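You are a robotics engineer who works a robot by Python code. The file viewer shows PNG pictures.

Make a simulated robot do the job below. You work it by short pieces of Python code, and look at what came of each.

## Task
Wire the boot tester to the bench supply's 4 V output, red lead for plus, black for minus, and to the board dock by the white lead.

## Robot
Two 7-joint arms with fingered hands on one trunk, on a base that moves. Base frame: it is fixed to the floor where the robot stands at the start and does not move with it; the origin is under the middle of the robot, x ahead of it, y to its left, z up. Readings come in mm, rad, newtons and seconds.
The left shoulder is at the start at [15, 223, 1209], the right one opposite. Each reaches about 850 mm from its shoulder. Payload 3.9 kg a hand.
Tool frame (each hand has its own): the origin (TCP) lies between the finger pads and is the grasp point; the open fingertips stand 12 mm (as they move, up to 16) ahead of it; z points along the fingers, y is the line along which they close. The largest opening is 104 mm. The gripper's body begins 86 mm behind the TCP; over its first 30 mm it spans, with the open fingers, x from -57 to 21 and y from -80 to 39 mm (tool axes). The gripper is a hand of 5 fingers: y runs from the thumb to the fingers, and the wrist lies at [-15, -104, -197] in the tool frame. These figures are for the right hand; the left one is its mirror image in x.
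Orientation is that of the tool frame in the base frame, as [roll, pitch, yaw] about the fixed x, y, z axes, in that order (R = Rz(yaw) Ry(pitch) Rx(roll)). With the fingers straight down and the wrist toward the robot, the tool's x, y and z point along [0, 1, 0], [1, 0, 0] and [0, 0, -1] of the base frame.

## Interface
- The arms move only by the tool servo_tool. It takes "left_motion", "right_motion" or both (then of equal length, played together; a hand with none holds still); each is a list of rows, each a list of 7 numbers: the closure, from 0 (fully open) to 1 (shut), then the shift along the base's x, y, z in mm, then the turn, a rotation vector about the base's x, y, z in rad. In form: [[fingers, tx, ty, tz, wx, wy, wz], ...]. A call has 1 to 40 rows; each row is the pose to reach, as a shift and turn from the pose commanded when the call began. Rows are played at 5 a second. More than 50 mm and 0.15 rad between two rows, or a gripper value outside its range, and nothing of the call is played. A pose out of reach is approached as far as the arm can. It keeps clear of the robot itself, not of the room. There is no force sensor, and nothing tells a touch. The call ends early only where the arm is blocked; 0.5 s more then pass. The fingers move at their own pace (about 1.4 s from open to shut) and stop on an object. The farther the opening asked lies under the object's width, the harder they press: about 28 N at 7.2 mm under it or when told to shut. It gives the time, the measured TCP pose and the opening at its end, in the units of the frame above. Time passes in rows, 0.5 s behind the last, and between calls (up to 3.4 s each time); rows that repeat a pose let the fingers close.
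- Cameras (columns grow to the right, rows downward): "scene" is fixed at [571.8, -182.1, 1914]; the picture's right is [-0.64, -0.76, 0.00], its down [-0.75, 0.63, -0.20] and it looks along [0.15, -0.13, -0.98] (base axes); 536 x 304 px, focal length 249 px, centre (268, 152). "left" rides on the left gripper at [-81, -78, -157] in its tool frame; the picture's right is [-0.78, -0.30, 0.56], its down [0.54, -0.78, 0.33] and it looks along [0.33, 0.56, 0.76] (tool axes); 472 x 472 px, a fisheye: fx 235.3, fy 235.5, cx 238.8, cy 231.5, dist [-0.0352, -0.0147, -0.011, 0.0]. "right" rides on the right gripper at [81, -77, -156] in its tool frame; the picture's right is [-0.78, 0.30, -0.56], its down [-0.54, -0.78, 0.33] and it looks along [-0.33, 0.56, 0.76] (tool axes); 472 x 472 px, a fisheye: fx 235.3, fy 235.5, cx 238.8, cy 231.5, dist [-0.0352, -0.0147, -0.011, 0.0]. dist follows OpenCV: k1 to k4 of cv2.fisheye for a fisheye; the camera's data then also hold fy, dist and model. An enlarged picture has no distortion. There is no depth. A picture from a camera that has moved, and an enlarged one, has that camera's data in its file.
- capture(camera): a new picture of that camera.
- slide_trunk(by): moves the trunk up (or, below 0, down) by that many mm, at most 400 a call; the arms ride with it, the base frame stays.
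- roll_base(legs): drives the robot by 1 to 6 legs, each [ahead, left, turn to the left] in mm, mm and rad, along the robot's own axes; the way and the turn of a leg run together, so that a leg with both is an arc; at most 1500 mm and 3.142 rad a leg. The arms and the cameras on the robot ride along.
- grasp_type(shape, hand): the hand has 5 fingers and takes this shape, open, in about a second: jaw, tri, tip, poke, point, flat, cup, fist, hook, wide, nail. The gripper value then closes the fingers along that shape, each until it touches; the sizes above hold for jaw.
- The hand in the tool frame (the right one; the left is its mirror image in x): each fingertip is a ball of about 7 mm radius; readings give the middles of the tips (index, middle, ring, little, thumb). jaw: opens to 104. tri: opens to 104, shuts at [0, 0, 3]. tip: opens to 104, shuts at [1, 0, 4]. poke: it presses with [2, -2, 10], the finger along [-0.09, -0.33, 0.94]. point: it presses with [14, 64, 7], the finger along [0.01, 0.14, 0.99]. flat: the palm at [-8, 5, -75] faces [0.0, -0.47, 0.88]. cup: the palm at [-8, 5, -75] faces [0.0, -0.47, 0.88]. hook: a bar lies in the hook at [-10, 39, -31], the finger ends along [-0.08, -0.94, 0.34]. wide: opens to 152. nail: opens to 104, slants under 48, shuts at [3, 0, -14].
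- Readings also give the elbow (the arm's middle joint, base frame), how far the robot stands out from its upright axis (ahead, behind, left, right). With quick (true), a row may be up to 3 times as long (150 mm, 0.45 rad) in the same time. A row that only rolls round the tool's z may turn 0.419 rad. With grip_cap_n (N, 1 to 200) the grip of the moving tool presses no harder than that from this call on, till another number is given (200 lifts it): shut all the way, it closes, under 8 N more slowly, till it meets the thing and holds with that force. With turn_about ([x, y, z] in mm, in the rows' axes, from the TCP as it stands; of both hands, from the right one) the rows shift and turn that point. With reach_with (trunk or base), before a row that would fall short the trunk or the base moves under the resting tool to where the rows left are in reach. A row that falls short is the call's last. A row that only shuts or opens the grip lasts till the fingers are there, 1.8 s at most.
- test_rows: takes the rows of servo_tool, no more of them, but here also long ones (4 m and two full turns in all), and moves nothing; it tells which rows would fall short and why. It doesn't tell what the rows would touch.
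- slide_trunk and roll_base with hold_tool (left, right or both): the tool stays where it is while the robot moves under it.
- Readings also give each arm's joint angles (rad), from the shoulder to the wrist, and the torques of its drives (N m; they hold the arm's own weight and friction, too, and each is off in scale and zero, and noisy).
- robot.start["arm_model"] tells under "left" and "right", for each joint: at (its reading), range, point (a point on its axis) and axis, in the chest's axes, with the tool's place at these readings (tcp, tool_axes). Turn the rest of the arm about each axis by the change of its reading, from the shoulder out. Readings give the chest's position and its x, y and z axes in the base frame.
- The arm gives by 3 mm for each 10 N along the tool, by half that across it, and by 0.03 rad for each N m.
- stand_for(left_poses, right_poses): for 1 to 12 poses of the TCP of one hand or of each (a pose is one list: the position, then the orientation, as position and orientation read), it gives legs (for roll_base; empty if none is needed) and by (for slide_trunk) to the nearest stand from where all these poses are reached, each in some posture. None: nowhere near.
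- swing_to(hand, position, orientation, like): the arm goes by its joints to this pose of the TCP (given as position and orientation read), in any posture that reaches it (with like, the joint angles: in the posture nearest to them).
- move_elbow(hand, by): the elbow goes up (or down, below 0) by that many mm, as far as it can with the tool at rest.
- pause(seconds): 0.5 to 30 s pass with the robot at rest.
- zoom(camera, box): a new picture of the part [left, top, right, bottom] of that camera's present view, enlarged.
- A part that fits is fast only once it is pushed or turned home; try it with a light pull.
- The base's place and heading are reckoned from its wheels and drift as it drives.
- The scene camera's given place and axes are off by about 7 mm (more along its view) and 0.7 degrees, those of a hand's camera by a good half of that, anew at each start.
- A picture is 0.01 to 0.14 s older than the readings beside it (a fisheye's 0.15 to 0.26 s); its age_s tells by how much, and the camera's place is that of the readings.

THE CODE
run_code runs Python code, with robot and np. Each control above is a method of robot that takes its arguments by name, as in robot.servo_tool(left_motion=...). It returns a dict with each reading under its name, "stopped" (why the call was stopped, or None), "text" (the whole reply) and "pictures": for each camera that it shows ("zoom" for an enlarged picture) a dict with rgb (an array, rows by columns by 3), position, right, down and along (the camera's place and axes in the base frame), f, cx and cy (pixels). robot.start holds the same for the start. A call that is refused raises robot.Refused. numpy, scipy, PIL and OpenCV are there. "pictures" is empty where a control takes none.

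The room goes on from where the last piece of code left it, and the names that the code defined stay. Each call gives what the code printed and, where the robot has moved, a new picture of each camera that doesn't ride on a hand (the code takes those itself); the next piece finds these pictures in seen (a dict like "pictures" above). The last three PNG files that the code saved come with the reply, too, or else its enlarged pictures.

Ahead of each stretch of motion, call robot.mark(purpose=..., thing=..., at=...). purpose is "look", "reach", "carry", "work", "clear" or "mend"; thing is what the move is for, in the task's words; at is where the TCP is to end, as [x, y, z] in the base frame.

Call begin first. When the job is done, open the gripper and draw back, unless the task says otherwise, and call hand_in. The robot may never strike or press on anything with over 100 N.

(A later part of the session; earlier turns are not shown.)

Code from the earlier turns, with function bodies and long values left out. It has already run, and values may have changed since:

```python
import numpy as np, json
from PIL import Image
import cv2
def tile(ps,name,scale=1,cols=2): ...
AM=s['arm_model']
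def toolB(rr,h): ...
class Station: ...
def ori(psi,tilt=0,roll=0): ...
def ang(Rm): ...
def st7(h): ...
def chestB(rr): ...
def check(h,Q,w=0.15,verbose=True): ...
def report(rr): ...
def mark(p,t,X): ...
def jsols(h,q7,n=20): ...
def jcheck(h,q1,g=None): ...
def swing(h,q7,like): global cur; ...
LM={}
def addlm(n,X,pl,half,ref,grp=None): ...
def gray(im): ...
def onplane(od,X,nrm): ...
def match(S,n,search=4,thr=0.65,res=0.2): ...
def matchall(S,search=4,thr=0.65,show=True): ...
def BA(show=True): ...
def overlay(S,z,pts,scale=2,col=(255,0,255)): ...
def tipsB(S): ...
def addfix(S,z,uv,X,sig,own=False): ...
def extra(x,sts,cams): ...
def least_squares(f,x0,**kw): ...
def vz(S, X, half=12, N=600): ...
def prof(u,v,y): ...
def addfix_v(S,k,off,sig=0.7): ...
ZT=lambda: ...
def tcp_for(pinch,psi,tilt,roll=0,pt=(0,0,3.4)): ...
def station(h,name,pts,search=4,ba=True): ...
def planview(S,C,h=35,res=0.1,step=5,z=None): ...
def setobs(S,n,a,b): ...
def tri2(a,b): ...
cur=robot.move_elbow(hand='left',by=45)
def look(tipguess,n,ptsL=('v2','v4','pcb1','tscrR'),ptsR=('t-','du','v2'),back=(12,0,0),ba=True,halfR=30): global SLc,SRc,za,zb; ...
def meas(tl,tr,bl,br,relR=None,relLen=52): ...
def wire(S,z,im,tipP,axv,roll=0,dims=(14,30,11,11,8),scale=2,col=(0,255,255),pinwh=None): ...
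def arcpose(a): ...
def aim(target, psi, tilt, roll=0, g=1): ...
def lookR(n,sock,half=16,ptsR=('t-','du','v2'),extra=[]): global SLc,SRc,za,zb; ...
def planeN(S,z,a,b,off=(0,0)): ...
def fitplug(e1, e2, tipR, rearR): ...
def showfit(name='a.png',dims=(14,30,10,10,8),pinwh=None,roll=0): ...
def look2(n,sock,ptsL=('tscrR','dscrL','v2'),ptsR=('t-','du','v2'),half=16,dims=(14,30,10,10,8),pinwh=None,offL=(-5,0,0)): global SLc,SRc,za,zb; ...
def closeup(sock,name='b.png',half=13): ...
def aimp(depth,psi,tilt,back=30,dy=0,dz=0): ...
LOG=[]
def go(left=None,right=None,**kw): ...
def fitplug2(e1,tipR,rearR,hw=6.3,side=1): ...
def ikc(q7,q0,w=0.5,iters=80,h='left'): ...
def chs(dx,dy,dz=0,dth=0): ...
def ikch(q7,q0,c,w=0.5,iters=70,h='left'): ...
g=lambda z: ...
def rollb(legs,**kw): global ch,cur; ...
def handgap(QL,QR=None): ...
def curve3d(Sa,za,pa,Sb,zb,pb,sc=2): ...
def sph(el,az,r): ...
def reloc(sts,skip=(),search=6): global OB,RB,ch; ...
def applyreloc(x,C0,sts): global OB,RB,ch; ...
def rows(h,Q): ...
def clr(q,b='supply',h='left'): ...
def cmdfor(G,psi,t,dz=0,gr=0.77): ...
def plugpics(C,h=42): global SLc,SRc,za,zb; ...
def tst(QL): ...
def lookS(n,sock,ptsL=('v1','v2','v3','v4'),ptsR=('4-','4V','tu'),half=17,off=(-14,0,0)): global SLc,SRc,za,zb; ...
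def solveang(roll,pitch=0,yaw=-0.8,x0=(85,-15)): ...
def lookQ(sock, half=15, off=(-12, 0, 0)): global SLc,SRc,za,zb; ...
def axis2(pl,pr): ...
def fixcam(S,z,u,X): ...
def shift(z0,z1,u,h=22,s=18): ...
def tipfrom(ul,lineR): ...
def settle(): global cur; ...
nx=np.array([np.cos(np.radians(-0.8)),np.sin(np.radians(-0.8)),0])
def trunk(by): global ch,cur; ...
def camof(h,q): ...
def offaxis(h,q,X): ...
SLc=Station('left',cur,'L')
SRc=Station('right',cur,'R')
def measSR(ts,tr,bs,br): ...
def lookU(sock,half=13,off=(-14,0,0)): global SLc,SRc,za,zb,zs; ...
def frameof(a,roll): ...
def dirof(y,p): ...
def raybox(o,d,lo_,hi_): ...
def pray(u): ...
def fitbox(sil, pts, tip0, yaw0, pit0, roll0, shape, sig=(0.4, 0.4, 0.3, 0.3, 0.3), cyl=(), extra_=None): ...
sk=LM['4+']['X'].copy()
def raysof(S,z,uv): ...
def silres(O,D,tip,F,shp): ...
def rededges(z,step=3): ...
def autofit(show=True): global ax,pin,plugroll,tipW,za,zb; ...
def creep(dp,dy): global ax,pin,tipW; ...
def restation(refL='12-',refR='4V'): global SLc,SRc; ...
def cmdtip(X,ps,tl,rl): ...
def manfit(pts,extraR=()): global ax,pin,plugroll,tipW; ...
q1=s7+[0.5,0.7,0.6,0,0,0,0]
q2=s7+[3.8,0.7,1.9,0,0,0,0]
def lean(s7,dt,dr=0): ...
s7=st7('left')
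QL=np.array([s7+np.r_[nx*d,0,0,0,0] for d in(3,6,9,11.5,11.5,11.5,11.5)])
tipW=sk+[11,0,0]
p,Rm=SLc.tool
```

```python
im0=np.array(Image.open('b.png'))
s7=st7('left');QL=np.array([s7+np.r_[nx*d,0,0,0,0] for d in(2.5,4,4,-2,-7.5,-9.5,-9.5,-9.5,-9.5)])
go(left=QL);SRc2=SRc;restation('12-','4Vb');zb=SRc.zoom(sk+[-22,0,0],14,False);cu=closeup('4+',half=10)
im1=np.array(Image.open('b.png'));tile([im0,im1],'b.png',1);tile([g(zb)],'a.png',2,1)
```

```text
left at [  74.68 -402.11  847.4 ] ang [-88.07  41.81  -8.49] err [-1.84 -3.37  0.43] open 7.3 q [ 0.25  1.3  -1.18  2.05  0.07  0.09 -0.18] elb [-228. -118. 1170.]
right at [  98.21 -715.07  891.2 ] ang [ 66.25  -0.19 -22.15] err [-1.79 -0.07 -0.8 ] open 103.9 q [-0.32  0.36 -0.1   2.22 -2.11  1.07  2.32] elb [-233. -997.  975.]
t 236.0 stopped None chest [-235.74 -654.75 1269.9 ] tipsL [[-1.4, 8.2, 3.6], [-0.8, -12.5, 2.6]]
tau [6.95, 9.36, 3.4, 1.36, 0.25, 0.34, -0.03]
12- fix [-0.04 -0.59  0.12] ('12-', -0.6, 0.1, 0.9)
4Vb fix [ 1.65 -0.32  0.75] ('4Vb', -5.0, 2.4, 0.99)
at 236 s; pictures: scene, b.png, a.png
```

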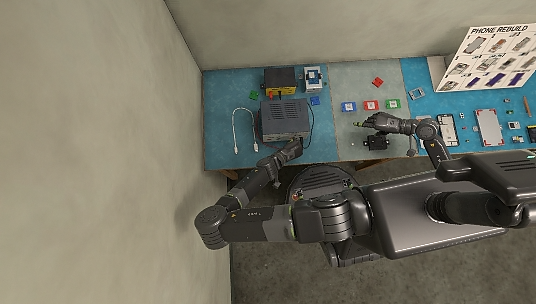

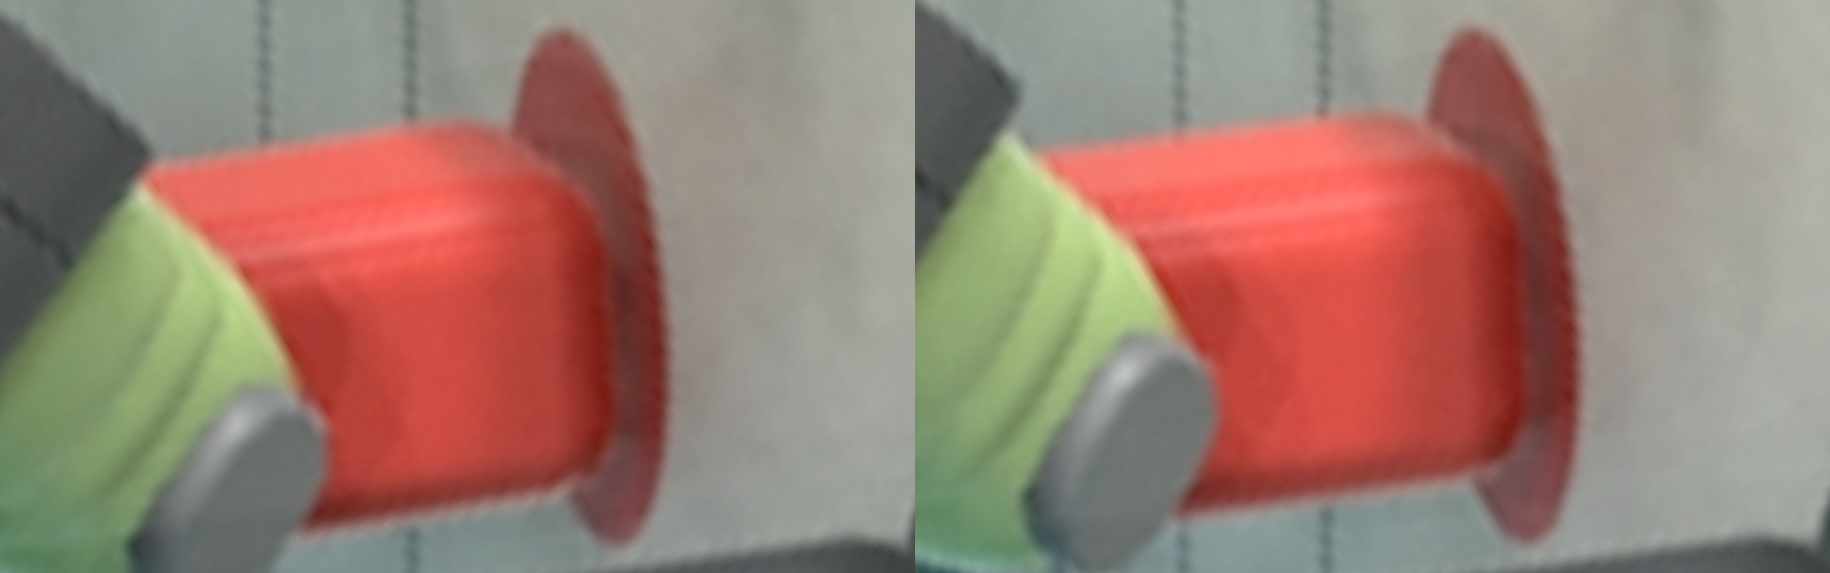

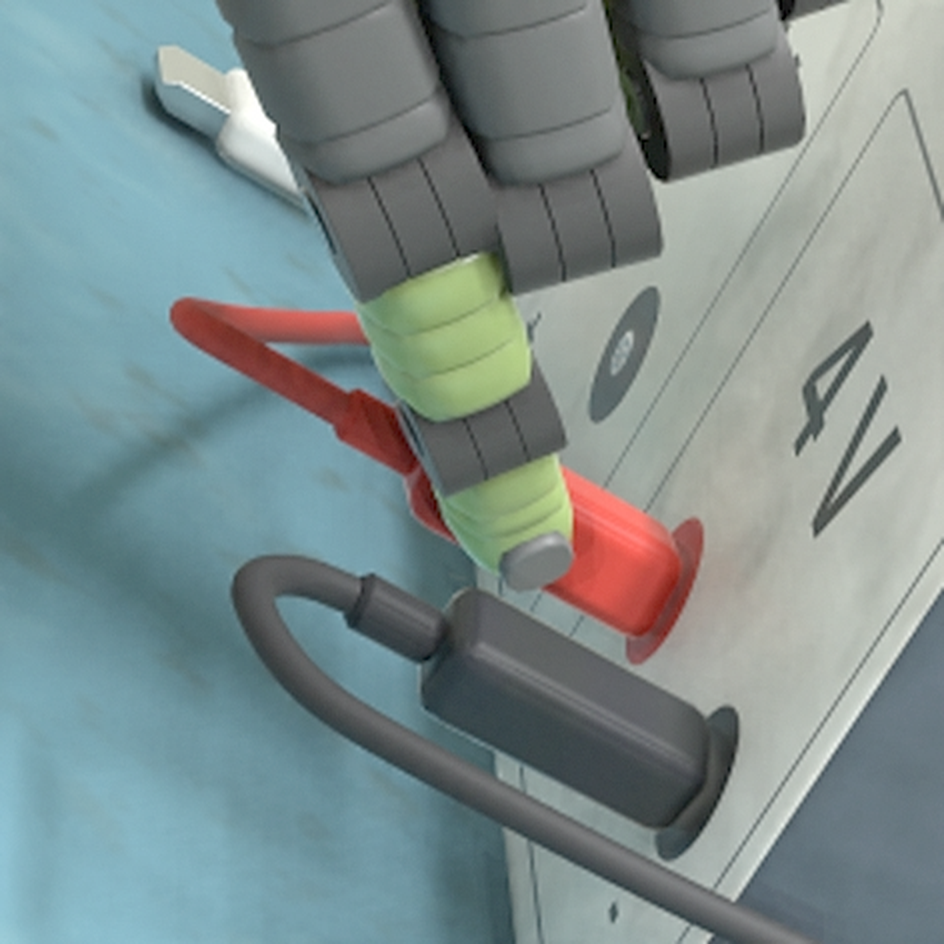

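```python
import inspect
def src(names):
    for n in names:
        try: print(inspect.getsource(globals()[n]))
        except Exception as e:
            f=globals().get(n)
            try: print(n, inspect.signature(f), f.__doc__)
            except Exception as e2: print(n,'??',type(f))
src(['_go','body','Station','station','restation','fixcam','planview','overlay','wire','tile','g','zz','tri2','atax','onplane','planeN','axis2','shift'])
```

```text
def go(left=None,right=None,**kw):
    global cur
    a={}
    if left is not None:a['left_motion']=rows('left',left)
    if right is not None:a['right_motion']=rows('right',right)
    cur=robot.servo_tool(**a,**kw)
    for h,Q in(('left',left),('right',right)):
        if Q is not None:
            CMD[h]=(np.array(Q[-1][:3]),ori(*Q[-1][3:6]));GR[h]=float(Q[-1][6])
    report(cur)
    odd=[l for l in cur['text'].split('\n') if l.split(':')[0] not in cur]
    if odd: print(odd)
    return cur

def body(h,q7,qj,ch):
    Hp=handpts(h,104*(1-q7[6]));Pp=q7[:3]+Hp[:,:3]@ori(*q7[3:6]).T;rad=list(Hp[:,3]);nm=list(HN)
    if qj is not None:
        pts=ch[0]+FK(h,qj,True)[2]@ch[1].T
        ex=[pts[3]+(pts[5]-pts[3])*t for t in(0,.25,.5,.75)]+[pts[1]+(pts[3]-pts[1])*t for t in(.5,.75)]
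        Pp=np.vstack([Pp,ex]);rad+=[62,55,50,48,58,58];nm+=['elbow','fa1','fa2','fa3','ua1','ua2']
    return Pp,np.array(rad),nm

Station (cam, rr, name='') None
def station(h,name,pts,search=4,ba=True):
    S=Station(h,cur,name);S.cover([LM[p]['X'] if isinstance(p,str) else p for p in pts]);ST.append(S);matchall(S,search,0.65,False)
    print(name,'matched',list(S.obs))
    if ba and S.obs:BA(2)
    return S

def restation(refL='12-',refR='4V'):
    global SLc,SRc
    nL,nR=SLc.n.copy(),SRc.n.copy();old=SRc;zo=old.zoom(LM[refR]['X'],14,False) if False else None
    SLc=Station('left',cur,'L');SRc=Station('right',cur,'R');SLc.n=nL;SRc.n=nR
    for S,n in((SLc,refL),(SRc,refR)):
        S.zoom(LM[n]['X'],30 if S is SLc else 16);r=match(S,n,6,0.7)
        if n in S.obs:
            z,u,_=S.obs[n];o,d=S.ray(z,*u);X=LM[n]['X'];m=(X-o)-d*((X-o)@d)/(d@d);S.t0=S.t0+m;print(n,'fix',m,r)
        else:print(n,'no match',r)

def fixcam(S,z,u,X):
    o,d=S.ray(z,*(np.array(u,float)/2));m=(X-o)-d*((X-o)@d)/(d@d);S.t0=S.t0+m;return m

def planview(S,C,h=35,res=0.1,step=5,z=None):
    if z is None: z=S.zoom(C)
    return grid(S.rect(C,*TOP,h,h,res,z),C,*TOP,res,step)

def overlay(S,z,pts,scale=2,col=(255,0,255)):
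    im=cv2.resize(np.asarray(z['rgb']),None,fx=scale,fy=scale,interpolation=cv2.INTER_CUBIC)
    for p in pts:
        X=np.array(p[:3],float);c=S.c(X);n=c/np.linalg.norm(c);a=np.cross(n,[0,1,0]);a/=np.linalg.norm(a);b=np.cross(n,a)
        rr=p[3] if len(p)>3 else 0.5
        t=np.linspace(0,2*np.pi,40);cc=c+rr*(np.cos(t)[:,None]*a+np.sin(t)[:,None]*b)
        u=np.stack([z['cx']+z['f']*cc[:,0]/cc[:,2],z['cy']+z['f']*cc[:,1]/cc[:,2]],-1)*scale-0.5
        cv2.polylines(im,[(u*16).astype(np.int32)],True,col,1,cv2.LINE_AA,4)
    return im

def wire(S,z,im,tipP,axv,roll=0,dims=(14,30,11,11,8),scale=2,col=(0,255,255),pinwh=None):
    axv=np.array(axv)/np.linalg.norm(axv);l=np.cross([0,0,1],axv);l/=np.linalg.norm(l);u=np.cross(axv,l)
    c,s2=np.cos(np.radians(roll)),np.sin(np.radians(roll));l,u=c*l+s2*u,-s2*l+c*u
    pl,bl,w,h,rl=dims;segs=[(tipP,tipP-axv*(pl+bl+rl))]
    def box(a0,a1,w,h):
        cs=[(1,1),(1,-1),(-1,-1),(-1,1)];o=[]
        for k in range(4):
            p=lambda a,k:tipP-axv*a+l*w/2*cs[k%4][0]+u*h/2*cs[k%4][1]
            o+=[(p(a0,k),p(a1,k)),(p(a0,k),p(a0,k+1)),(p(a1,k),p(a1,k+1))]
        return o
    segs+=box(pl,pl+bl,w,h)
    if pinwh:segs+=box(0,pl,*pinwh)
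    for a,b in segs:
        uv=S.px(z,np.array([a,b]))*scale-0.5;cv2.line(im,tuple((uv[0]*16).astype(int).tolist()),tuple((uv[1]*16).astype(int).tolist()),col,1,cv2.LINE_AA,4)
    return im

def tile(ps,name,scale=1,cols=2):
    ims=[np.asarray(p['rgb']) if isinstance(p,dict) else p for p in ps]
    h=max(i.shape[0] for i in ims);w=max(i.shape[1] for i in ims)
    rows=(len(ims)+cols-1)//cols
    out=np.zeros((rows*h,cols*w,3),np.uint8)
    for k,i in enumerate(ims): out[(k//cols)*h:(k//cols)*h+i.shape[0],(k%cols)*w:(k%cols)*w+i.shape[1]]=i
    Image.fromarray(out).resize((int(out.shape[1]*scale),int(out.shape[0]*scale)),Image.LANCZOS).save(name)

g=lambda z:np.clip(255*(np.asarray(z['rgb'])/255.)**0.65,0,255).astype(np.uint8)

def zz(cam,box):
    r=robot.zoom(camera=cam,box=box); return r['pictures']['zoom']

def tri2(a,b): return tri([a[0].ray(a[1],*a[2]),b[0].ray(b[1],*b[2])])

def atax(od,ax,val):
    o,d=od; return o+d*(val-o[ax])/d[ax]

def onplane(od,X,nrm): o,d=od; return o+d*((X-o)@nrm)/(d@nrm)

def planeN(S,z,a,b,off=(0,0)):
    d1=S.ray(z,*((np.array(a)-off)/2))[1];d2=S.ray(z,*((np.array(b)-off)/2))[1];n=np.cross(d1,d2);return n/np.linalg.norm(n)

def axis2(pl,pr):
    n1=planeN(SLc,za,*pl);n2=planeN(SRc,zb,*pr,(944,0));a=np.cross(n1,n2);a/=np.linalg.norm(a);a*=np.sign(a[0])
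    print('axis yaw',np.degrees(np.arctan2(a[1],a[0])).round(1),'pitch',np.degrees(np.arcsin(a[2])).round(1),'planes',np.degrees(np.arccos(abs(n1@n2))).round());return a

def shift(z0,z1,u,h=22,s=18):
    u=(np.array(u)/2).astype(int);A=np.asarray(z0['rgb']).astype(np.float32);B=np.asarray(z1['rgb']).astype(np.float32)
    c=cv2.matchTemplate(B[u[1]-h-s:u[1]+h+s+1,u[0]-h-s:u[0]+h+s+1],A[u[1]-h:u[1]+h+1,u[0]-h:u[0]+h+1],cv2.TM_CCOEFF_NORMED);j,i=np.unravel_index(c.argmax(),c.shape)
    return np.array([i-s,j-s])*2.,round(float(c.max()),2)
at 236 s; pictures: none, as the robot has not moved
```

```python
SSc=Station('scene',cur,'sc')
z=SSc.zoom(np.array([200,-300,810.]),75,False)
Image.fromarray(g(z)).resize((z['rgb'].shape[1]*3,z['rgb'].shape[0]*3),Image.LANCZOS).save('a.png')
pl=robot.capture(camera='left')['pictures']['left'];pr=robot.capture(camera='right')['pictures']['right']
tile([g(pl),g(pr)],'b.png',2)
print(z['rgb'].shape, st7('left'), st7('right'))
```

```text
(304, 536, 3) [  76.52 -398.75  846.97  -88.01   42.     -8.      1.  ] [ 100. -715.  892.   66.    0.  -22.    0.]
at 236 s; pictures: a.png, b.png
```

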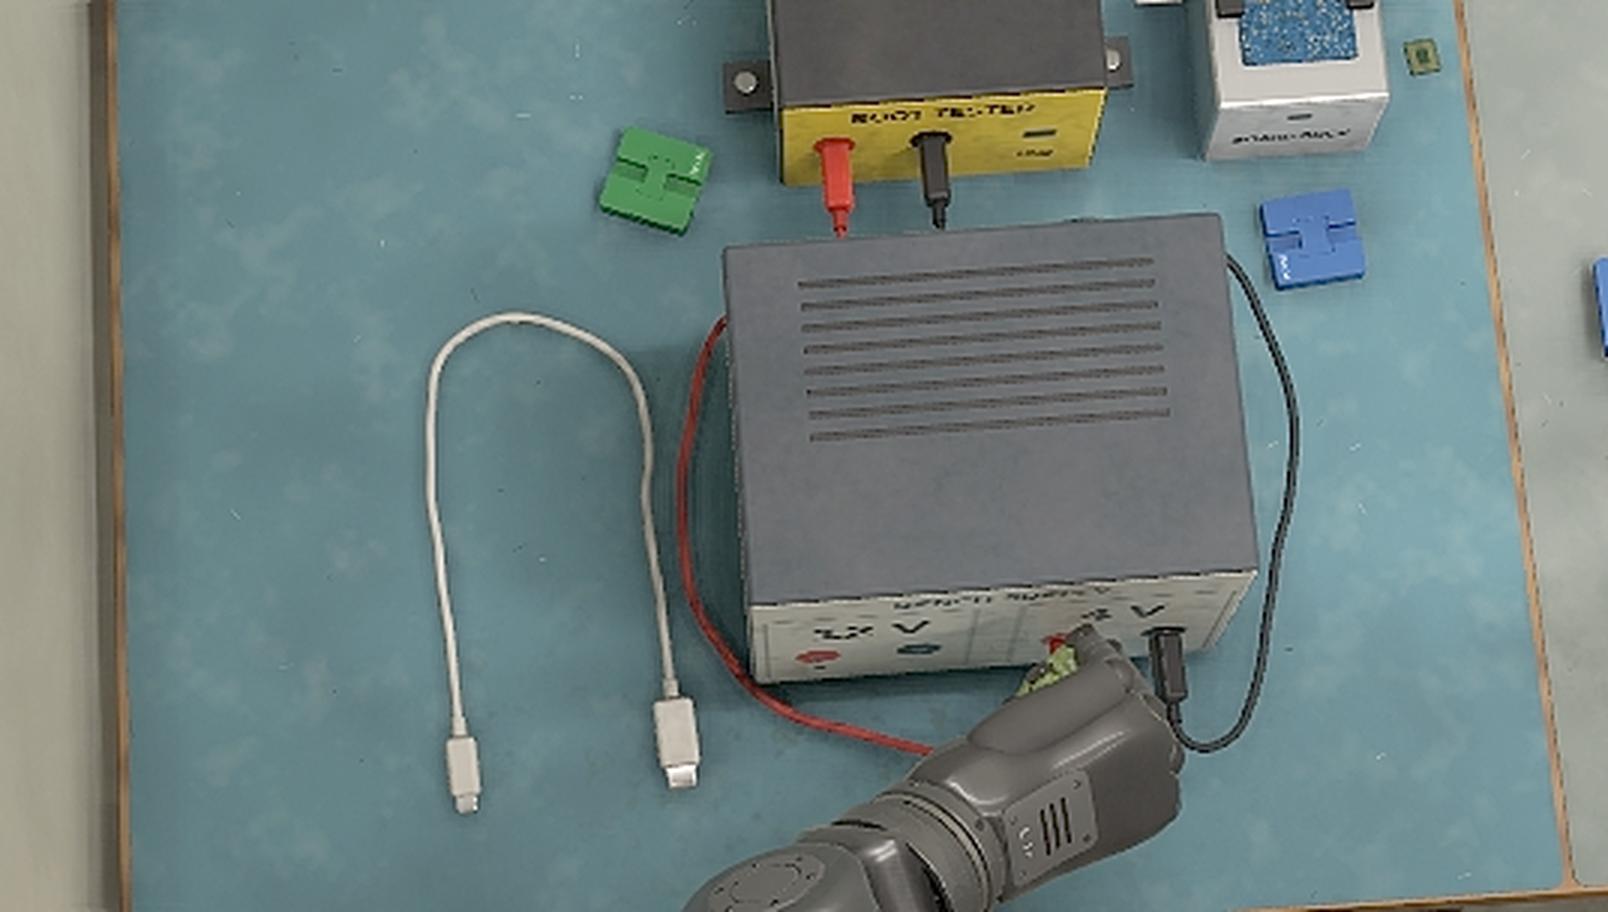

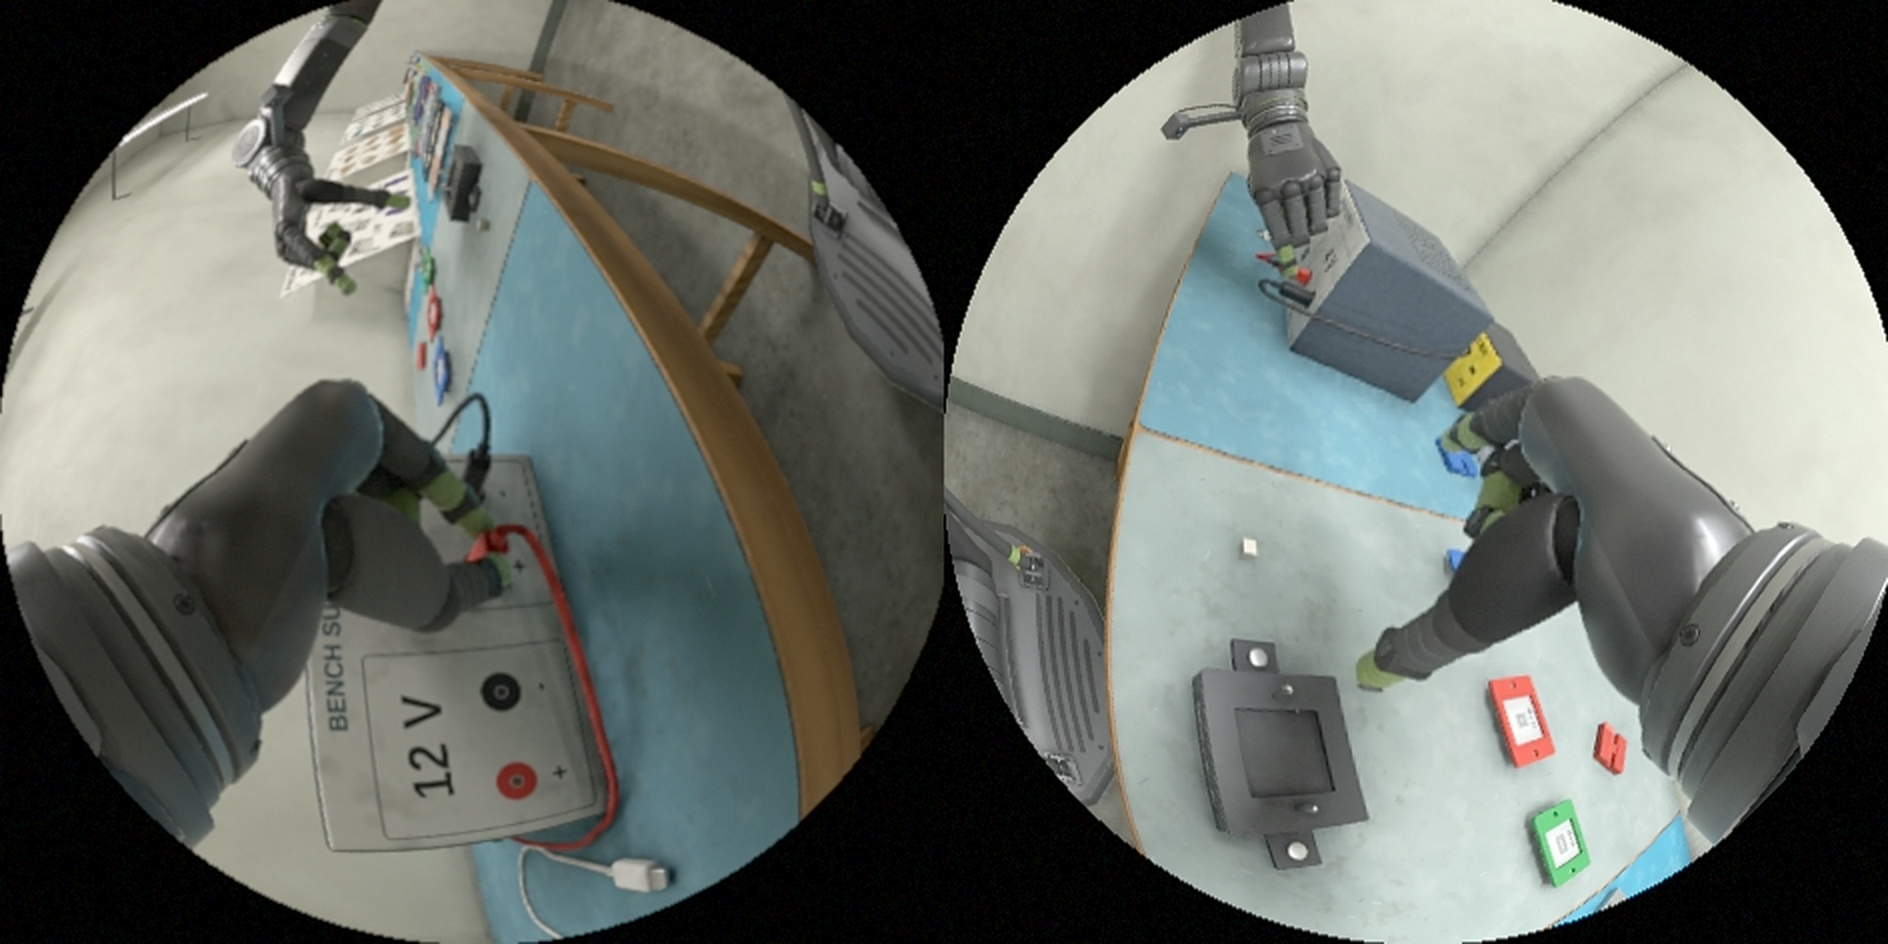

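```python
print([ (j['range']) for j in robot.start['arm_model']['left']['joints']] if 'joints' in robot.start['arm_model']['left'] else robot.start['arm_model']['left'])
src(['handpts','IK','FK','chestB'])
SL0=Station('left',cur,'L');SR0=Station('right',cur,'R')
z1=SL0.zoom(np.array([80,-237,805.]),26,False);z2=SR0.zoom(LM['tu']['X'],14,False)
z3=SL0.zoom(SL0.tool[0],60,False)
p,Rm=SL0.tool
ims=[]
for t in (5,20):
    a=np.array([np.cos(np.radians(t)),0,np.sin(np.radians(t))]);u=np.array([np.sin(np.radians(t)),0,-np.cos(np.radians(t))])
    im=g({'rgb':overlay(SL0,z3,[])})
    c0=np.array([-1,1.3,3.])-3*u
    def seg(A,B,col=(0,255,255)):
        uv=SL0.px(z3,np.array([p+Rm@A,p+Rm@B]))*2-0.5;cv2.line(im,tuple((uv[0]*16).astype(int).tolist()),tuple((uv[1]*16).astype(int).tolist()),col,1,cv2.LINE_AA,4)
    for (a0,a1,w,h) in((-10,19,17,8),(19,30,12,4.5)):
        cs=[(1,1),(1,-1),(-1,-1),(-1,1)]
        P=lambda s,k:c0+a*s+np.array([0,1,0])*w/2*cs[k%4][0]+u*h/2*cs[k%4][1]
        for k in range(4):seg(P(a0,k),P(a1,k));seg(P(a0,k),P(a0,k+1));seg(P(a1,k),P(a1,k+1))
    ims.append(im)
tile(ims,'b.png',1)
tile([g(z1),g(z2)],'a.png',2)
```

```text
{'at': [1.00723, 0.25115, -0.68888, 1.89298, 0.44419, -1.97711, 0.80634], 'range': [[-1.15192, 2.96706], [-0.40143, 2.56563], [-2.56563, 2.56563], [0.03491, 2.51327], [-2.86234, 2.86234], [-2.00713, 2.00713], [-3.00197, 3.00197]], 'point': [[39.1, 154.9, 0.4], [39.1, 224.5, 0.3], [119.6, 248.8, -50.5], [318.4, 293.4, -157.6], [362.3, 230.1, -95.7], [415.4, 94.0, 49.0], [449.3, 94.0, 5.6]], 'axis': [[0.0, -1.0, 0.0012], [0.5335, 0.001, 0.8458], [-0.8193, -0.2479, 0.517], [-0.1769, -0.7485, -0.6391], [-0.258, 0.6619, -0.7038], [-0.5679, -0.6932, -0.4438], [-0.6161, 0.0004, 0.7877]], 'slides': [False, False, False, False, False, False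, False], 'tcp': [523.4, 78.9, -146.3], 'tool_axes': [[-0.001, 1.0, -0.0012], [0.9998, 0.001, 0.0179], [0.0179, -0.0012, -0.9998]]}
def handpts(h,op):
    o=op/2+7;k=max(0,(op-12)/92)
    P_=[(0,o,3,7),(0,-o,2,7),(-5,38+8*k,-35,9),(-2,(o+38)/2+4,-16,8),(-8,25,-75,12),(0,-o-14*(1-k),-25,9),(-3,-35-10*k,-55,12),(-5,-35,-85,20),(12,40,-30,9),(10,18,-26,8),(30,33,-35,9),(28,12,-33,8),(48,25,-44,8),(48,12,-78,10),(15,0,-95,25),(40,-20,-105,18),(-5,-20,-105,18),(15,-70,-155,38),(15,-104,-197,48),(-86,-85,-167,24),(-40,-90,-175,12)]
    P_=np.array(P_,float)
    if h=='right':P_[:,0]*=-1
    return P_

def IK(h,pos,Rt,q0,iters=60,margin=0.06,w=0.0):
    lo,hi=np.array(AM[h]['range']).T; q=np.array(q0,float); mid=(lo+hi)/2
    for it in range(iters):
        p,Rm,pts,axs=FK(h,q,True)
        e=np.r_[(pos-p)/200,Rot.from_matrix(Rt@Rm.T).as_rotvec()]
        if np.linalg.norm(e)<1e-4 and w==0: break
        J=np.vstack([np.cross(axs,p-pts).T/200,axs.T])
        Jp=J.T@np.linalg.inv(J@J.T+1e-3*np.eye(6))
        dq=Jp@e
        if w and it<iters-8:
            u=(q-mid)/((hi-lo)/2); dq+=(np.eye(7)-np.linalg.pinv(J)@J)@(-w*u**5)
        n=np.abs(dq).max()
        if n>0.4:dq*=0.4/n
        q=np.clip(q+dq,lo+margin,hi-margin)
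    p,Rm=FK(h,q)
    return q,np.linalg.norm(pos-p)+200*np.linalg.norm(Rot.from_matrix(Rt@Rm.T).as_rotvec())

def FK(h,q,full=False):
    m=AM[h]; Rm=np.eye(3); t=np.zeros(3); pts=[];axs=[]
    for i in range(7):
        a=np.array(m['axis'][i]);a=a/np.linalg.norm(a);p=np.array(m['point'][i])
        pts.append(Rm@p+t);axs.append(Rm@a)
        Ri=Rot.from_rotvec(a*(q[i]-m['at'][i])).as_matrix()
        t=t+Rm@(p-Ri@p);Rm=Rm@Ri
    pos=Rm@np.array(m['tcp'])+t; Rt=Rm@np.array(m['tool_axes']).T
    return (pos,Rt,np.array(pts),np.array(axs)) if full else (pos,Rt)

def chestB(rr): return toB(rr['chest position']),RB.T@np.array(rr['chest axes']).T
at 236 s; pictures: b.png, a.png
```

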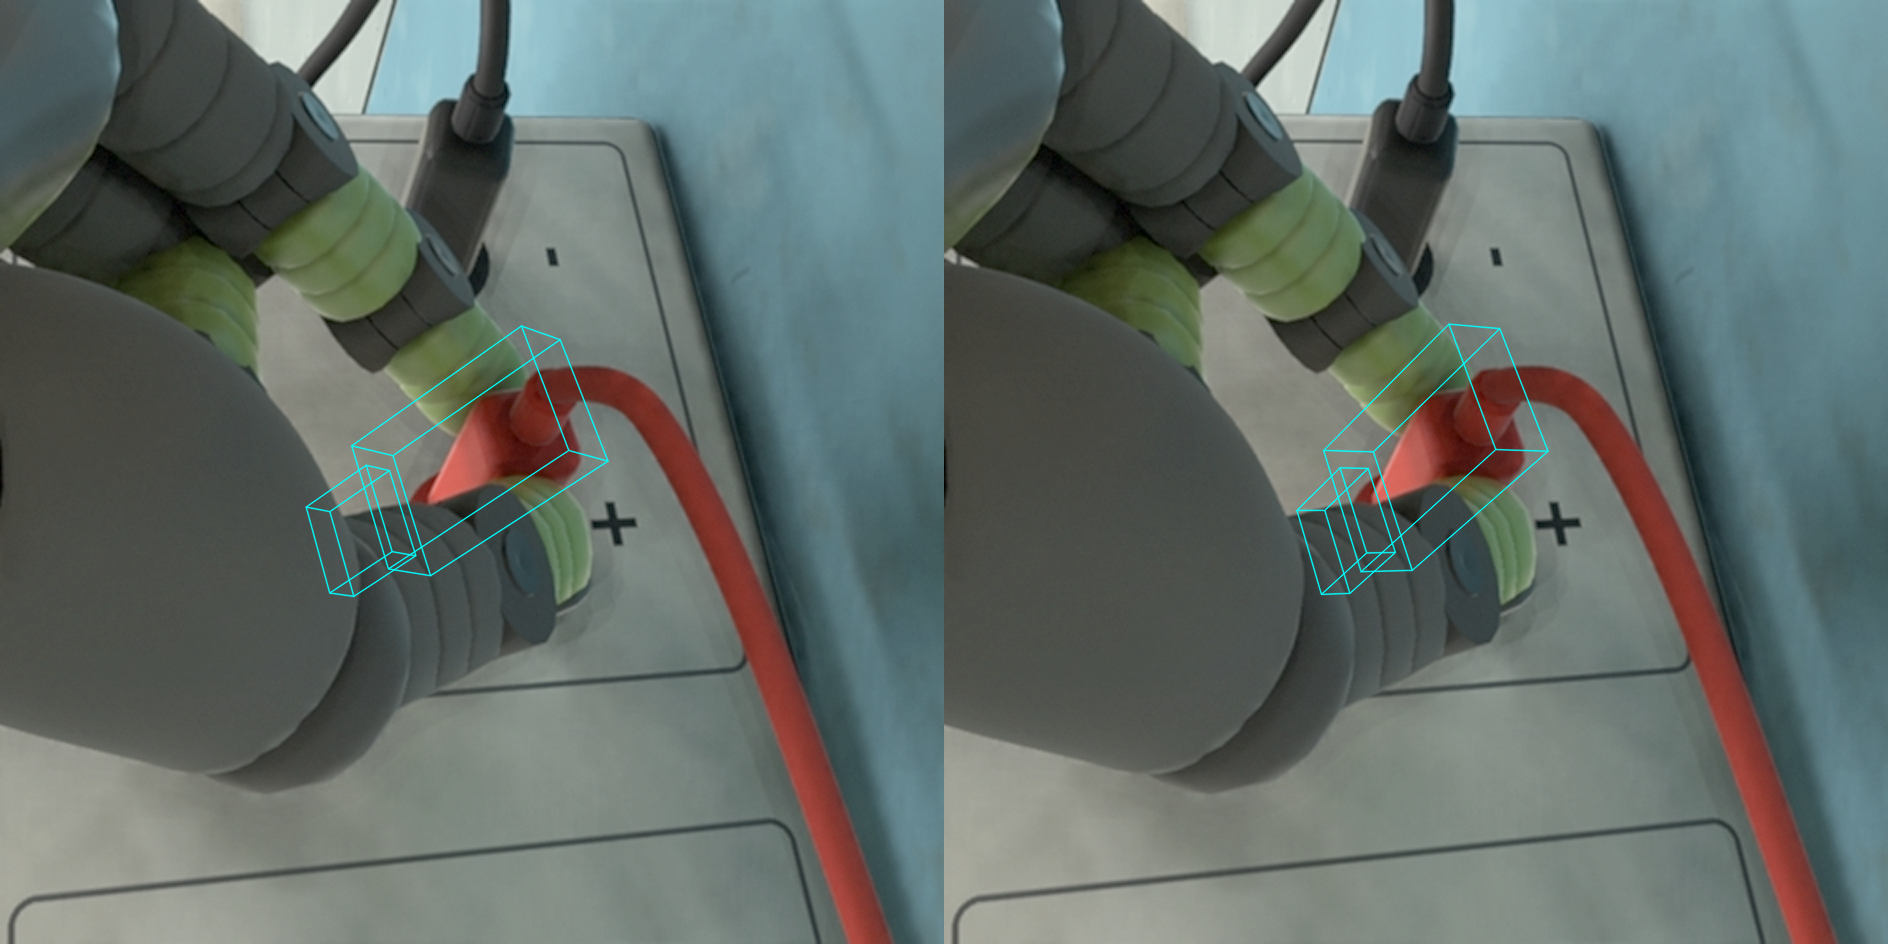

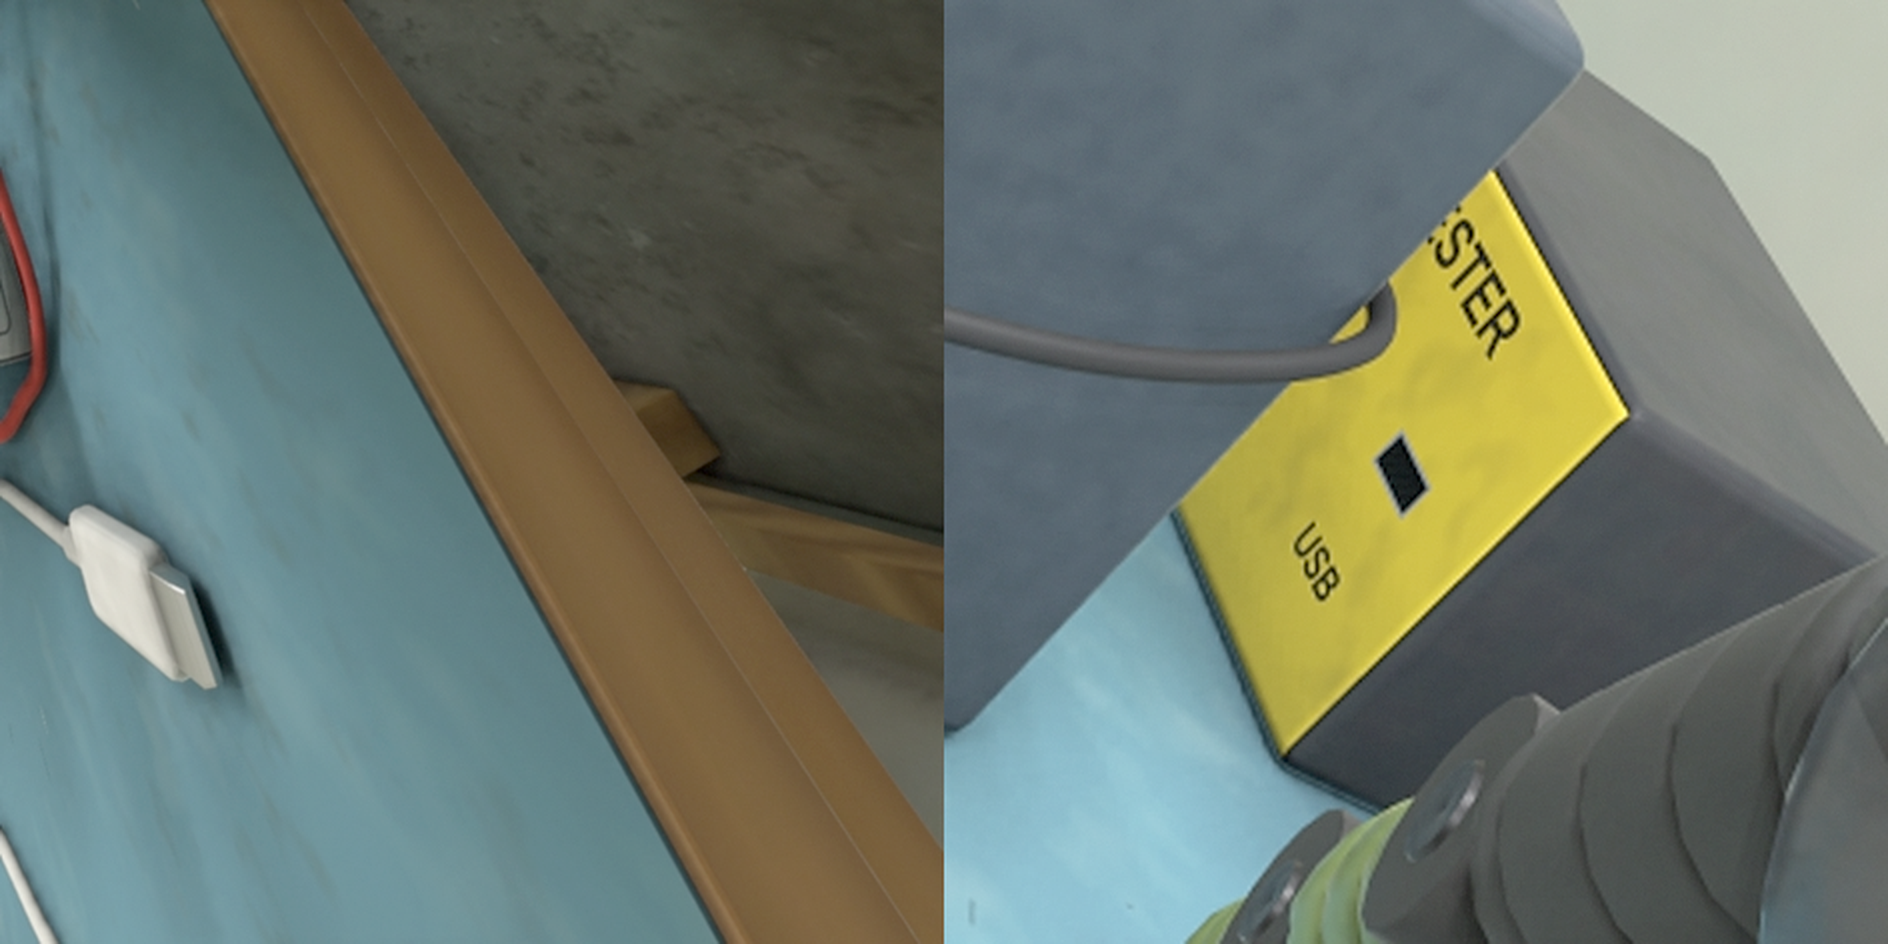

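```python
ch=chestB(cur)
def gcl(op): return 1-op/104
print('gap, USB-A: entry / final')
for nm,psi,ts in(('K',90,(0,5,10,15,20,25)),('U',270,(10,15,20,25,30))):
    for t in ts:
        o=[]
        for X in(327.4-33,327.4-21):
            q=np.r_[tcp_for([X,-414.5,844.5],psi,t,0,(0,-1,4)),psi,t,0,gcl(15)]
            o.append(clr(q,'supply')+' '+clr(q,'tester'))
        print(nm,t,' | '.join(o))
print('pick')
for nm,psi in(('K',270),('U',90)):
    for t in(0,10,15,20,25,30):
        print(nm,t,[clr(np.r_[tcp_for([91,-237+dy,808.5],psi,t,0,(0,-1,4)),psi,t,0,gcl(27+2*dy)],'supply') for dy in(0,4,8,12,16)])
q0=np.array(cur['left_joint angles'])
rng=np.random.default_rng(0);lo,hi=np.array(AM['left']['range']).T
for P,ps in(((90,-230,815),(270,)),((150,-260,980),(270,315,0,45,90,135,180,225)),((300,-414,848),(90,)),((300,-528,848),(90,270))):
    for psi in ps:
        sols=[]
        for k in range(14):
            q,e,el=ikc(np.r_[P,psi,15,0,1],lo+(hi-lo)*rng.uniform(.2,.8,7))
            if e<2 and not any(np.abs(q[4:]-s[0][4:]).max()<1.0 for s in sols):sols.append((q,el))
        print(P,psi,[(s[0].round(2).tolist(),s[1].tolist()) for s in sols])
```

```text
gap, USB-A: entry / final
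K 0 -12 lPIP    19 iPIP   |  -1 lMCP     7 iPIP  
K 5  -7 lPIP    15 iPIP   |   4 lPIP     3 iPIP  
K 10  -3 lPIP    12 iPIP   |   8 lPIP     0 iPIP  
K 15   1 lPIP     9 iPIP   |  13 lPIP    -2 iPIP  
K 20   7 lPIP     6 iPIP   |  19 lPIP    -5 iPIP  
K 25  12 lPIP     3 iPIP   |  24 lPIP    -8 iPIP  
U 10   4 tbase    5 rDIP   |  16 tbase   -2 rDIP  
U 15  -3 tbase    9 rDIP   |   8 tbase    0 rDIP  
U 20 -11 tbase   13 rDIP   |   0 tbase    3 rDIP  
U 25 -18 tbase   17 rDIP   |  -6 tbase    6 rDIP  
U 30 -24 tbase   21 rDIP   | -12 tbase   10 rDIP  
pick
K 0 ['-10 mPIP  ', ' -9 mPIP  ', ' -5 mPIP  ', ' -1 mPIP  ', '  3 mPIP  ']
K 10 [' -6 rPIP  ', ' -4 mPIP  ', ' -3 mPIP  ', '  0 mPIP  ', '  3 mPIP  ']
K 15 [' -6 rPIP  ', ' -2 rPIP  ', '  0 mPIP  ', '  1 mPIP  ', '  4 mPIP  ']
K 20 [' -6 rPIP  ', ' -2 rPIP  ', '  2 rPIP  ', '  4 mPIP  ', '  6 mPIP  ']
K 25 [' -6 rPIP  ', ' -2 rPIP  ', '  2 rPIP  ', '  6 rPIP  ', '  9 mPIP  ']
K 30 [' -4 rPIP  ', ' -1 rPIP  ', '  2 rPIP  ', '  6 rPIP  ', ' 10 rPIP  ']
U 0 ['-14 tbase ', '-11 tbase ', ' -7 tbase ', ' -4 tbase ', '  0 tbase ']
U 10 ['-17 tbase ', '-13 tbase ', ' -9 tbase ', ' -5 tbase ', ' -1 tbase ']
U 15 ['-17 tbase ', '-13 tbase ', ' -9 tbase ', ' -5 tbase ', ' -1 tbase ']
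U 20 ['-17 tbase ', '-13 tbase ', ' -9 cam   ', ' -9 cam   ', ' -9 cam   ']
U 25 ['-21 cam   ', '-21 cam   ', '-21 cam   ', '-21 cam   ', '-21 cam   ']
U 30 ['-23 cam   ', '-23 cam   ', '-23 cam   ', '-23 cam   ', '-23 cam   ']
(90, -230, 815) 270 [([0.53, 1.28, -1.13, 1.51, -0.98, 0.86, 1.07], [-199.0, -113.0, 1177.0]), ([1.38, 0.04, 2.23, 1.51, 1.83, 1.6, -0.34], [89.0, -361.0, 1197.0]), ([-0.0, 0.99, -0.22, 1.51, 1.69, -1.22, -1.91], [-238.0, -156.0, 1086.0])]
(150, -260, 980) 270 [([1.87, -0.08, 2.24, 1.71, 1.51, 1.57, -0.15], [91.0, -397.0, 1356.0]), ([0.47, 1.2, -0.49, 1.71, 1.85, -1.3, -1.54], [-187.0, -119.0, 1163.0]), ([1.0, 1.34, -1.19, 1.71, -1.07, 1.09, 1.51], [-181.0, -105.0, 1225.0])]
(150, -260, 980) 315 [([0.17, 1.37, -0.36, 2.05, 1.33, -0.81, -0.47], [-233.0, -107.0, 1201.0]), ([-0.64, 2.17, -0.06, 2.05, 0.5, -0.01, 0.83], [-133.0, -142.0, 1405.0]), ([1.95, -0.18, 2.31, 2.05, 2.01, 1.35, 0.19], [85.0, -433.0, 1378.0])]
(150, -260, 980) 0 [([-0.83, 2.14, 0.26, 2.23, 0.54, -0.82, 1.46], [-114.0, -137.0, 1377.0])]
(150, -260, 980) 45 [([0.32, -0.14, 0.19, 2.11, -0.69, -1.78, 0.02], [-99.0, -455.0, 968.0]), ([1.57, 1.05, -1.91, 2.11, -2.34, 1.65, -1.42], [-79.0, -133.0, 1263.0]), ([-1.02, 2.4, 0.5, 2.11, 1.01, -1.27, 2.02], [-32.0, -186.0, 1383.0]), ([0.29, 0.09, 0.04, 2.11, 2.63, 1.92, -2.91], [-114.0, -385.0, 964.0])]
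(150, -260, 980) 90 [([0.56, -0.32, 0.34, 1.79, -1.25, -1.88, 0.56], [-32.0, -502.0, 1015.0]), ([0.55, -0.31, 0.33, 1.79, 1.9, 1.89, -2.58], [-32.0, -499.0, 1014.0]), ([1.73, 0.8, -2.1, 1.79, -1.81, 1.79, -0.81], [-15.0, -176.0, 1298.0]), ([1.67, 0.83, -2.01, 1.79, 1.29, -1.84, 2.32], [-19.0, -171.0, 1284.0])]
(150, -260, 980) 135 [([1.7, 0.75, -2.09, 1.45, -1.37, 1.85, -0.36], [-2.0, -187.0, 1292.0]), ([1.7, 0.75, -2.1, 1.45, 1.77, -1.84, 2.78], [-1.0, -188.0, 1294.0])]
(150, -260, 980) 180 [([1.57, -0.31, 1.89, 1.28, -2.13, -1.78, 2.0], [101.0, -469.0, 1264.0]), ([1.59, 0.86, -1.92, 1.28, -1.08, 1.83, 0.17], [-28.0, -164.0, 1267.0]), ([1.7, -0.25, 2.11, 1.28, 0.85, 1.67, -1.06], [101.0, -453.0, 1300.0]), ([1.43, 0.89, -1.65, 1.28, 1.94, -1.93, -2.92], [-35.0, -161.0, 1237.0])]
(150, -260, 980) 225 [([1.69, -0.15, 2.07, 1.39, -1.9, -1.81, 2.56], [102.0, -419.0, 1300.0]), ([1.13, 1.08, -1.23, 1.4, 2.04, -1.69, -2.27], [-102.0, -130.0, 1203.0]), ([1.36, 1.1, -1.57, 1.4, -0.97, 1.59, 0.81], [-97.0, -127.0, 1235.0]), ([1.77, -0.1, 2.2, 1.4, 1.13, 1.71, -0.54], [98.0, -404.0, 1325.0])]
(300, -414, 848) 90 [([0.88, -0.2, -0.25, 0.62, -0.55, -1.84, 1.6], [41.0, -465.0, 1080.0]), ([1.19, 0.03, -1.62, 0.62, 0.94, -1.76, 2.02], [79.0, -399.0, 1148.0]), ([1.28, 0.02, -1.92, 0.62, -1.9, 1.67, -1.07], [87.0, -402.0, 1169.0])]
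(300, -528, 848) 90 []
(300, -528, 848) 270 [([0.99, 0.47, -1.32, 1.23, -1.54, 0.86, 1.86], [13.0, -267.0, 1109.0]), ([0.85, 0.41, -1.04, 1.23, 1.41, -1.01, -1.29], [-3.0, -284.0, 1074.0])]
at 236 s; pictures: none, as the robot has not moved
```

```python
for rr in LOG:
    p,Rm=toolB(rr,'left');print(rr['t'],p.round(),ang(Rm).round(),np.round(rr['left_joint angles'],1),rr['left_opening'])
import os;print(os.listdir('.'))
```

```text
61.7 [ 309. -364.  848.] [93.  4. -0.] [ 1.5  0.4 -2.   1.4  1.3 -1.7  2.5] 1.0
62.7 [ 312. -365.  846.] [93.  3. -0.] [ 1.6  0.4 -2.   1.4  1.3 -1.6  2.5] 0.9
63.4 [ 312. -365.  846.] [93.  2. -0.] [ 1.6  0.4 -2.   1.4  1.3 -1.6  2.6] 0.9
64.3 [ 310. -366.  847.] [92.  1. -0.] [ 1.6  0.4 -2.   1.4  1.3 -1.6  2.6] 1.0
67.8 [ 297. -332.  946.] [85.  5. -0.] [ 1.8  0.6 -2.   1.6  1.3 -1.7  2.4] 28.4
72.7 [ 201. -161.  886.] [-71.  12.  -0.] [ 1.7  1.4 -2.1  1.5  2.4 -0.9 -1.7] 28.6
77.4 [ 188. -183.  813.] [-58.  12.  -0.] [ 1.5  1.4 -2.1  1.6  2.3 -0.5 -1.6] 6.6
83.5 [ 291. -320.  894.] [89. 19. -0.] [ 1.6  0.5 -2.   1.3  1.4 -1.8  2.2] 5.9
85.3 [ 292. -321.  852.] [91. 18. -0.] [ 1.5  0.4 -2.   1.3  1.3 -1.8  2.2] 6.1
86.8 [ 294. -323.  855.] [92. 16. -0.] [ 1.5  0.5 -2.   1.3  1.3 -1.8  2.3] 6.1
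87.7 [ 299. -322.  852.] [92. 12. -0.] [ 1.5  0.5 -2.   1.4  1.3 -1.7  2.3] 6.1
88.5 [ 302. -323.  849.] [92.  9. -0.] [ 1.5  0.5 -2.   1.4  1.3 -1.7  2.4] 4.9
90.1 [ 311. -323.  850.] [92.  5.  0.] [ 1.5  0.5 -2.   1.4  1.2 -1.7  2.4] 4.0
90.9 [ 313. -324.  848.] [92.  5.  0.] [ 1.5  0.5 -2.   1.4  1.2 -1.7  2.4] 3.9
91.9 [ 311. -323.  848.] [92.  4.  0.] [ 1.5  0.5 -2.   1.4  1.2 -1.7  2.4] 4.0
95.2 [ 324. -266.  935.] [88. -2.  0.] [ 1.7  0.7 -1.9  1.6  1.2 -1.7  2.3] 26.0
97.9 [402. -89. 839.] [ 85. -18.   0.] [ 1.4  0.8 -2.   1.   0.9 -1.   2.1] 26.0
100.6 [402. -85. 812.] [ 85. -18.   0.] [ 1.4  0.7 -2.   1.   0.9 -0.9  2.1] 7.7
105.1 [ 403. -496. 1038.] [ 30. -18.  -0.] [ 1.9  0.5 -1.9  1.7  1.1 -1.2  1.9] 8.6
107.9 [ 372. -345. 1126.] [ 30. -25.  -0.] [ 2.   1.  -1.8  1.8  1.3 -1.1  1.5] 8.6
113.2 [ 321. -510. 1045.] [ 31. -18.   0.] [ 1.8  0.4 -1.8  1.1  1.3 -1.   1.4] 6.7
116.5 [ 138. -640.  857.] [ 46. -20.   5.] [ 1.5  0.3 -2.   1.7  0.8 -1.3  2.5] 7.6
120.0 [ 251. -572. 1174.] [ -4. -76.   1.] [ 2.1  0.5 -2.5  1.2  0.8  0.7  2.6] 9.3
124.8 [  34. -560.  834.] [ 65. -17.  20.] [ 1.4  0.6 -1.9  2.1  0.9 -1.4  2.8] 6.7
127.8 [  75. -547.  815.] [60. -9.  0.] [ 1.2  0.4 -1.8  1.8  0.6 -1.8  2.5] 1.5
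130.5 [  74. -543.  815.] [ 40. -26.   0.] [ 1.2  0.7 -1.9  2.1  0.2 -1.3  2.5] 23.6
133.3 [  74. -543.  814.] [-17. -10.  -0.] [ 1.6  0.7 -2.2  1.9  0.6 -0.5  1.5] 22.1
135.6 [  80. -549.  812.] [-28.  -9.  -0.] [ 1.7  0.7 -2.3  1.8  0.7 -0.3  1.2] 6.9
143.5 [  49. -447.  845.] [86. -7. -3.] [ 1.7  0.4 -2.3  1.9 -2.   1.6 -0.2] 6.3
159.2 [  55. -438.  844.] [ 79. -30.   5.] [ 1.6  0.7 -2.3  2.1 -2.5  1.5  0.1] 4.9
163.6 [  60. -432.  858.] [ 79. -34.   7.] [ 1.7  0.7 -2.3  2.2 -2.6  1.4  0.1] 4.5
171.9 [  57. -439.  850.] [ 91. -58.   7.] [ 1.4  0.6 -2.3  2.1 -2.9  1.8  0.7] 5.3
172.8 [  62. -435.  848.] [ 91. -57.   7.] [ 1.5  0.6 -2.3  2.1 -2.9  1.8  0.7] 5.3
174.6 [  63. -444.  848.] [106. -59.   5.] [ 1.4  0.4 -2.3  1.9 -2.6  1.9  0.9] 5.2
176.1 [  71. -444.  847.] [106. -59.   5.] [ 1.4  0.4 -2.3  1.9 -2.5  1.9  0.9] 4.4
177.4 [  76. -445.  848.] [106. -59.   5.] [ 1.4  0.4 -2.3  1.9 -2.5  1.9  0.8] 1.8
179.0 [  76. -447.  848.] [106. -59.   5.] [ 1.4  0.4 -2.3  1.9 -2.5  1.9  0.8] 22.3
180.5 [  58. -441.  846.] [ 90. -28.   0.] [ 1.7  0.5 -2.3  2.  -2.3  1.6  0.2] 22.2
183.3 [  62. -441.  845.] [ 90. -27.  -0.] [ 1.7  0.5 -2.3  2.  -2.3  1.6  0.2] 0.0
184.8 [  63. -442.  845.] [ 90. -27.  -0.] [ 1.7  0.5 -2.3  2.  -2.3  1.6  0.2] 0.0
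185.8 [  62. -442.  846.] [ 90. -28.   0.] [ 1.7  0.5 -2.3  2.  -2.3  1.6  0.2] 0.0
188.2 [  49. -416.  925.] [ 92. -12.   0.] [ 1.9  0.6 -2.2  2.  -1.9  1.6 -0.2] 25.4
194.8 [163. -97. 839.] [84. 42. -0.] [ 1.3  0.6 -2.2  0.8 -1.9  1.6 -1.7] 25.4
196.8 [159. -93. 812.] [82. 42.  0.] [ 1.2  0.5 -2.2  0.7 -1.9  1.5 -1.7] 8.1
202.3 [  14. -333.  863.] [-148.   42.    3.] [ 1.2  1.3 -2.   1.8 -0.7  1.   0. ] 9.5
206.1 [  50. -400.  848.] [-93.  31.  -8.] [ 1.   1.3 -2.   2.  -0.3  0.2  0.3] 9.8
224.8 [  59. -402.  829.] [-88.  32. -13.] [ 0.6  1.3 -1.6  2.   0.   0.2  0.1] 9.9
226.3 [  63. -397.  835.] [-88.  32. -13.] [ 0.7  1.3 -1.6  2.  -0.   0.2  0.1] 9.9
227.4 [  61. -400.  829.] [-88.  31. -13.] [ 0.7  1.3 -1.7  2.  -0.   0.2  0.2] 9.9
228.3 [  62. -401.  833.] [-88.  31. -13.] [ 0.7  1.3 -1.7  2.  -0.   0.2  0.2] 9.9
229.8 [  65. -401.  835.] [-88.  31. -13.] [ 0.7  1.3 -1.7  2.  -0.1  0.2  0.2] 8.8
231.5 [  68. -400.  848.] [-88.  34. -10.] [ 0.7  1.3 -1.6  2.  -0.1  0.1  0.1] 9.4
232.4 [  69. -402.  847.] [-88.  42.  -8.] [ 0.2  1.3 -1.2  2.1  0.1  0.1 -0.2] 7.1
233.9 [  76. -403.  849.] [-88.  41.  -8.] [ 0.3  1.3 -1.2  2.   0.1  0.1 -0.1] 7.7
236.0 [  75. -402.  847.] [-88.  42.  -8.] [ 0.2  1.3 -1.2  2.   0.1  0.1 -0.2] 7.3
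['now.json', '.link', '.new', 'a.png', '.mark', 'c.png', '.shown', 'printed.txt', 'pics', 'b.png']
at 236 s; pictures: none, as the robot has not moved
```

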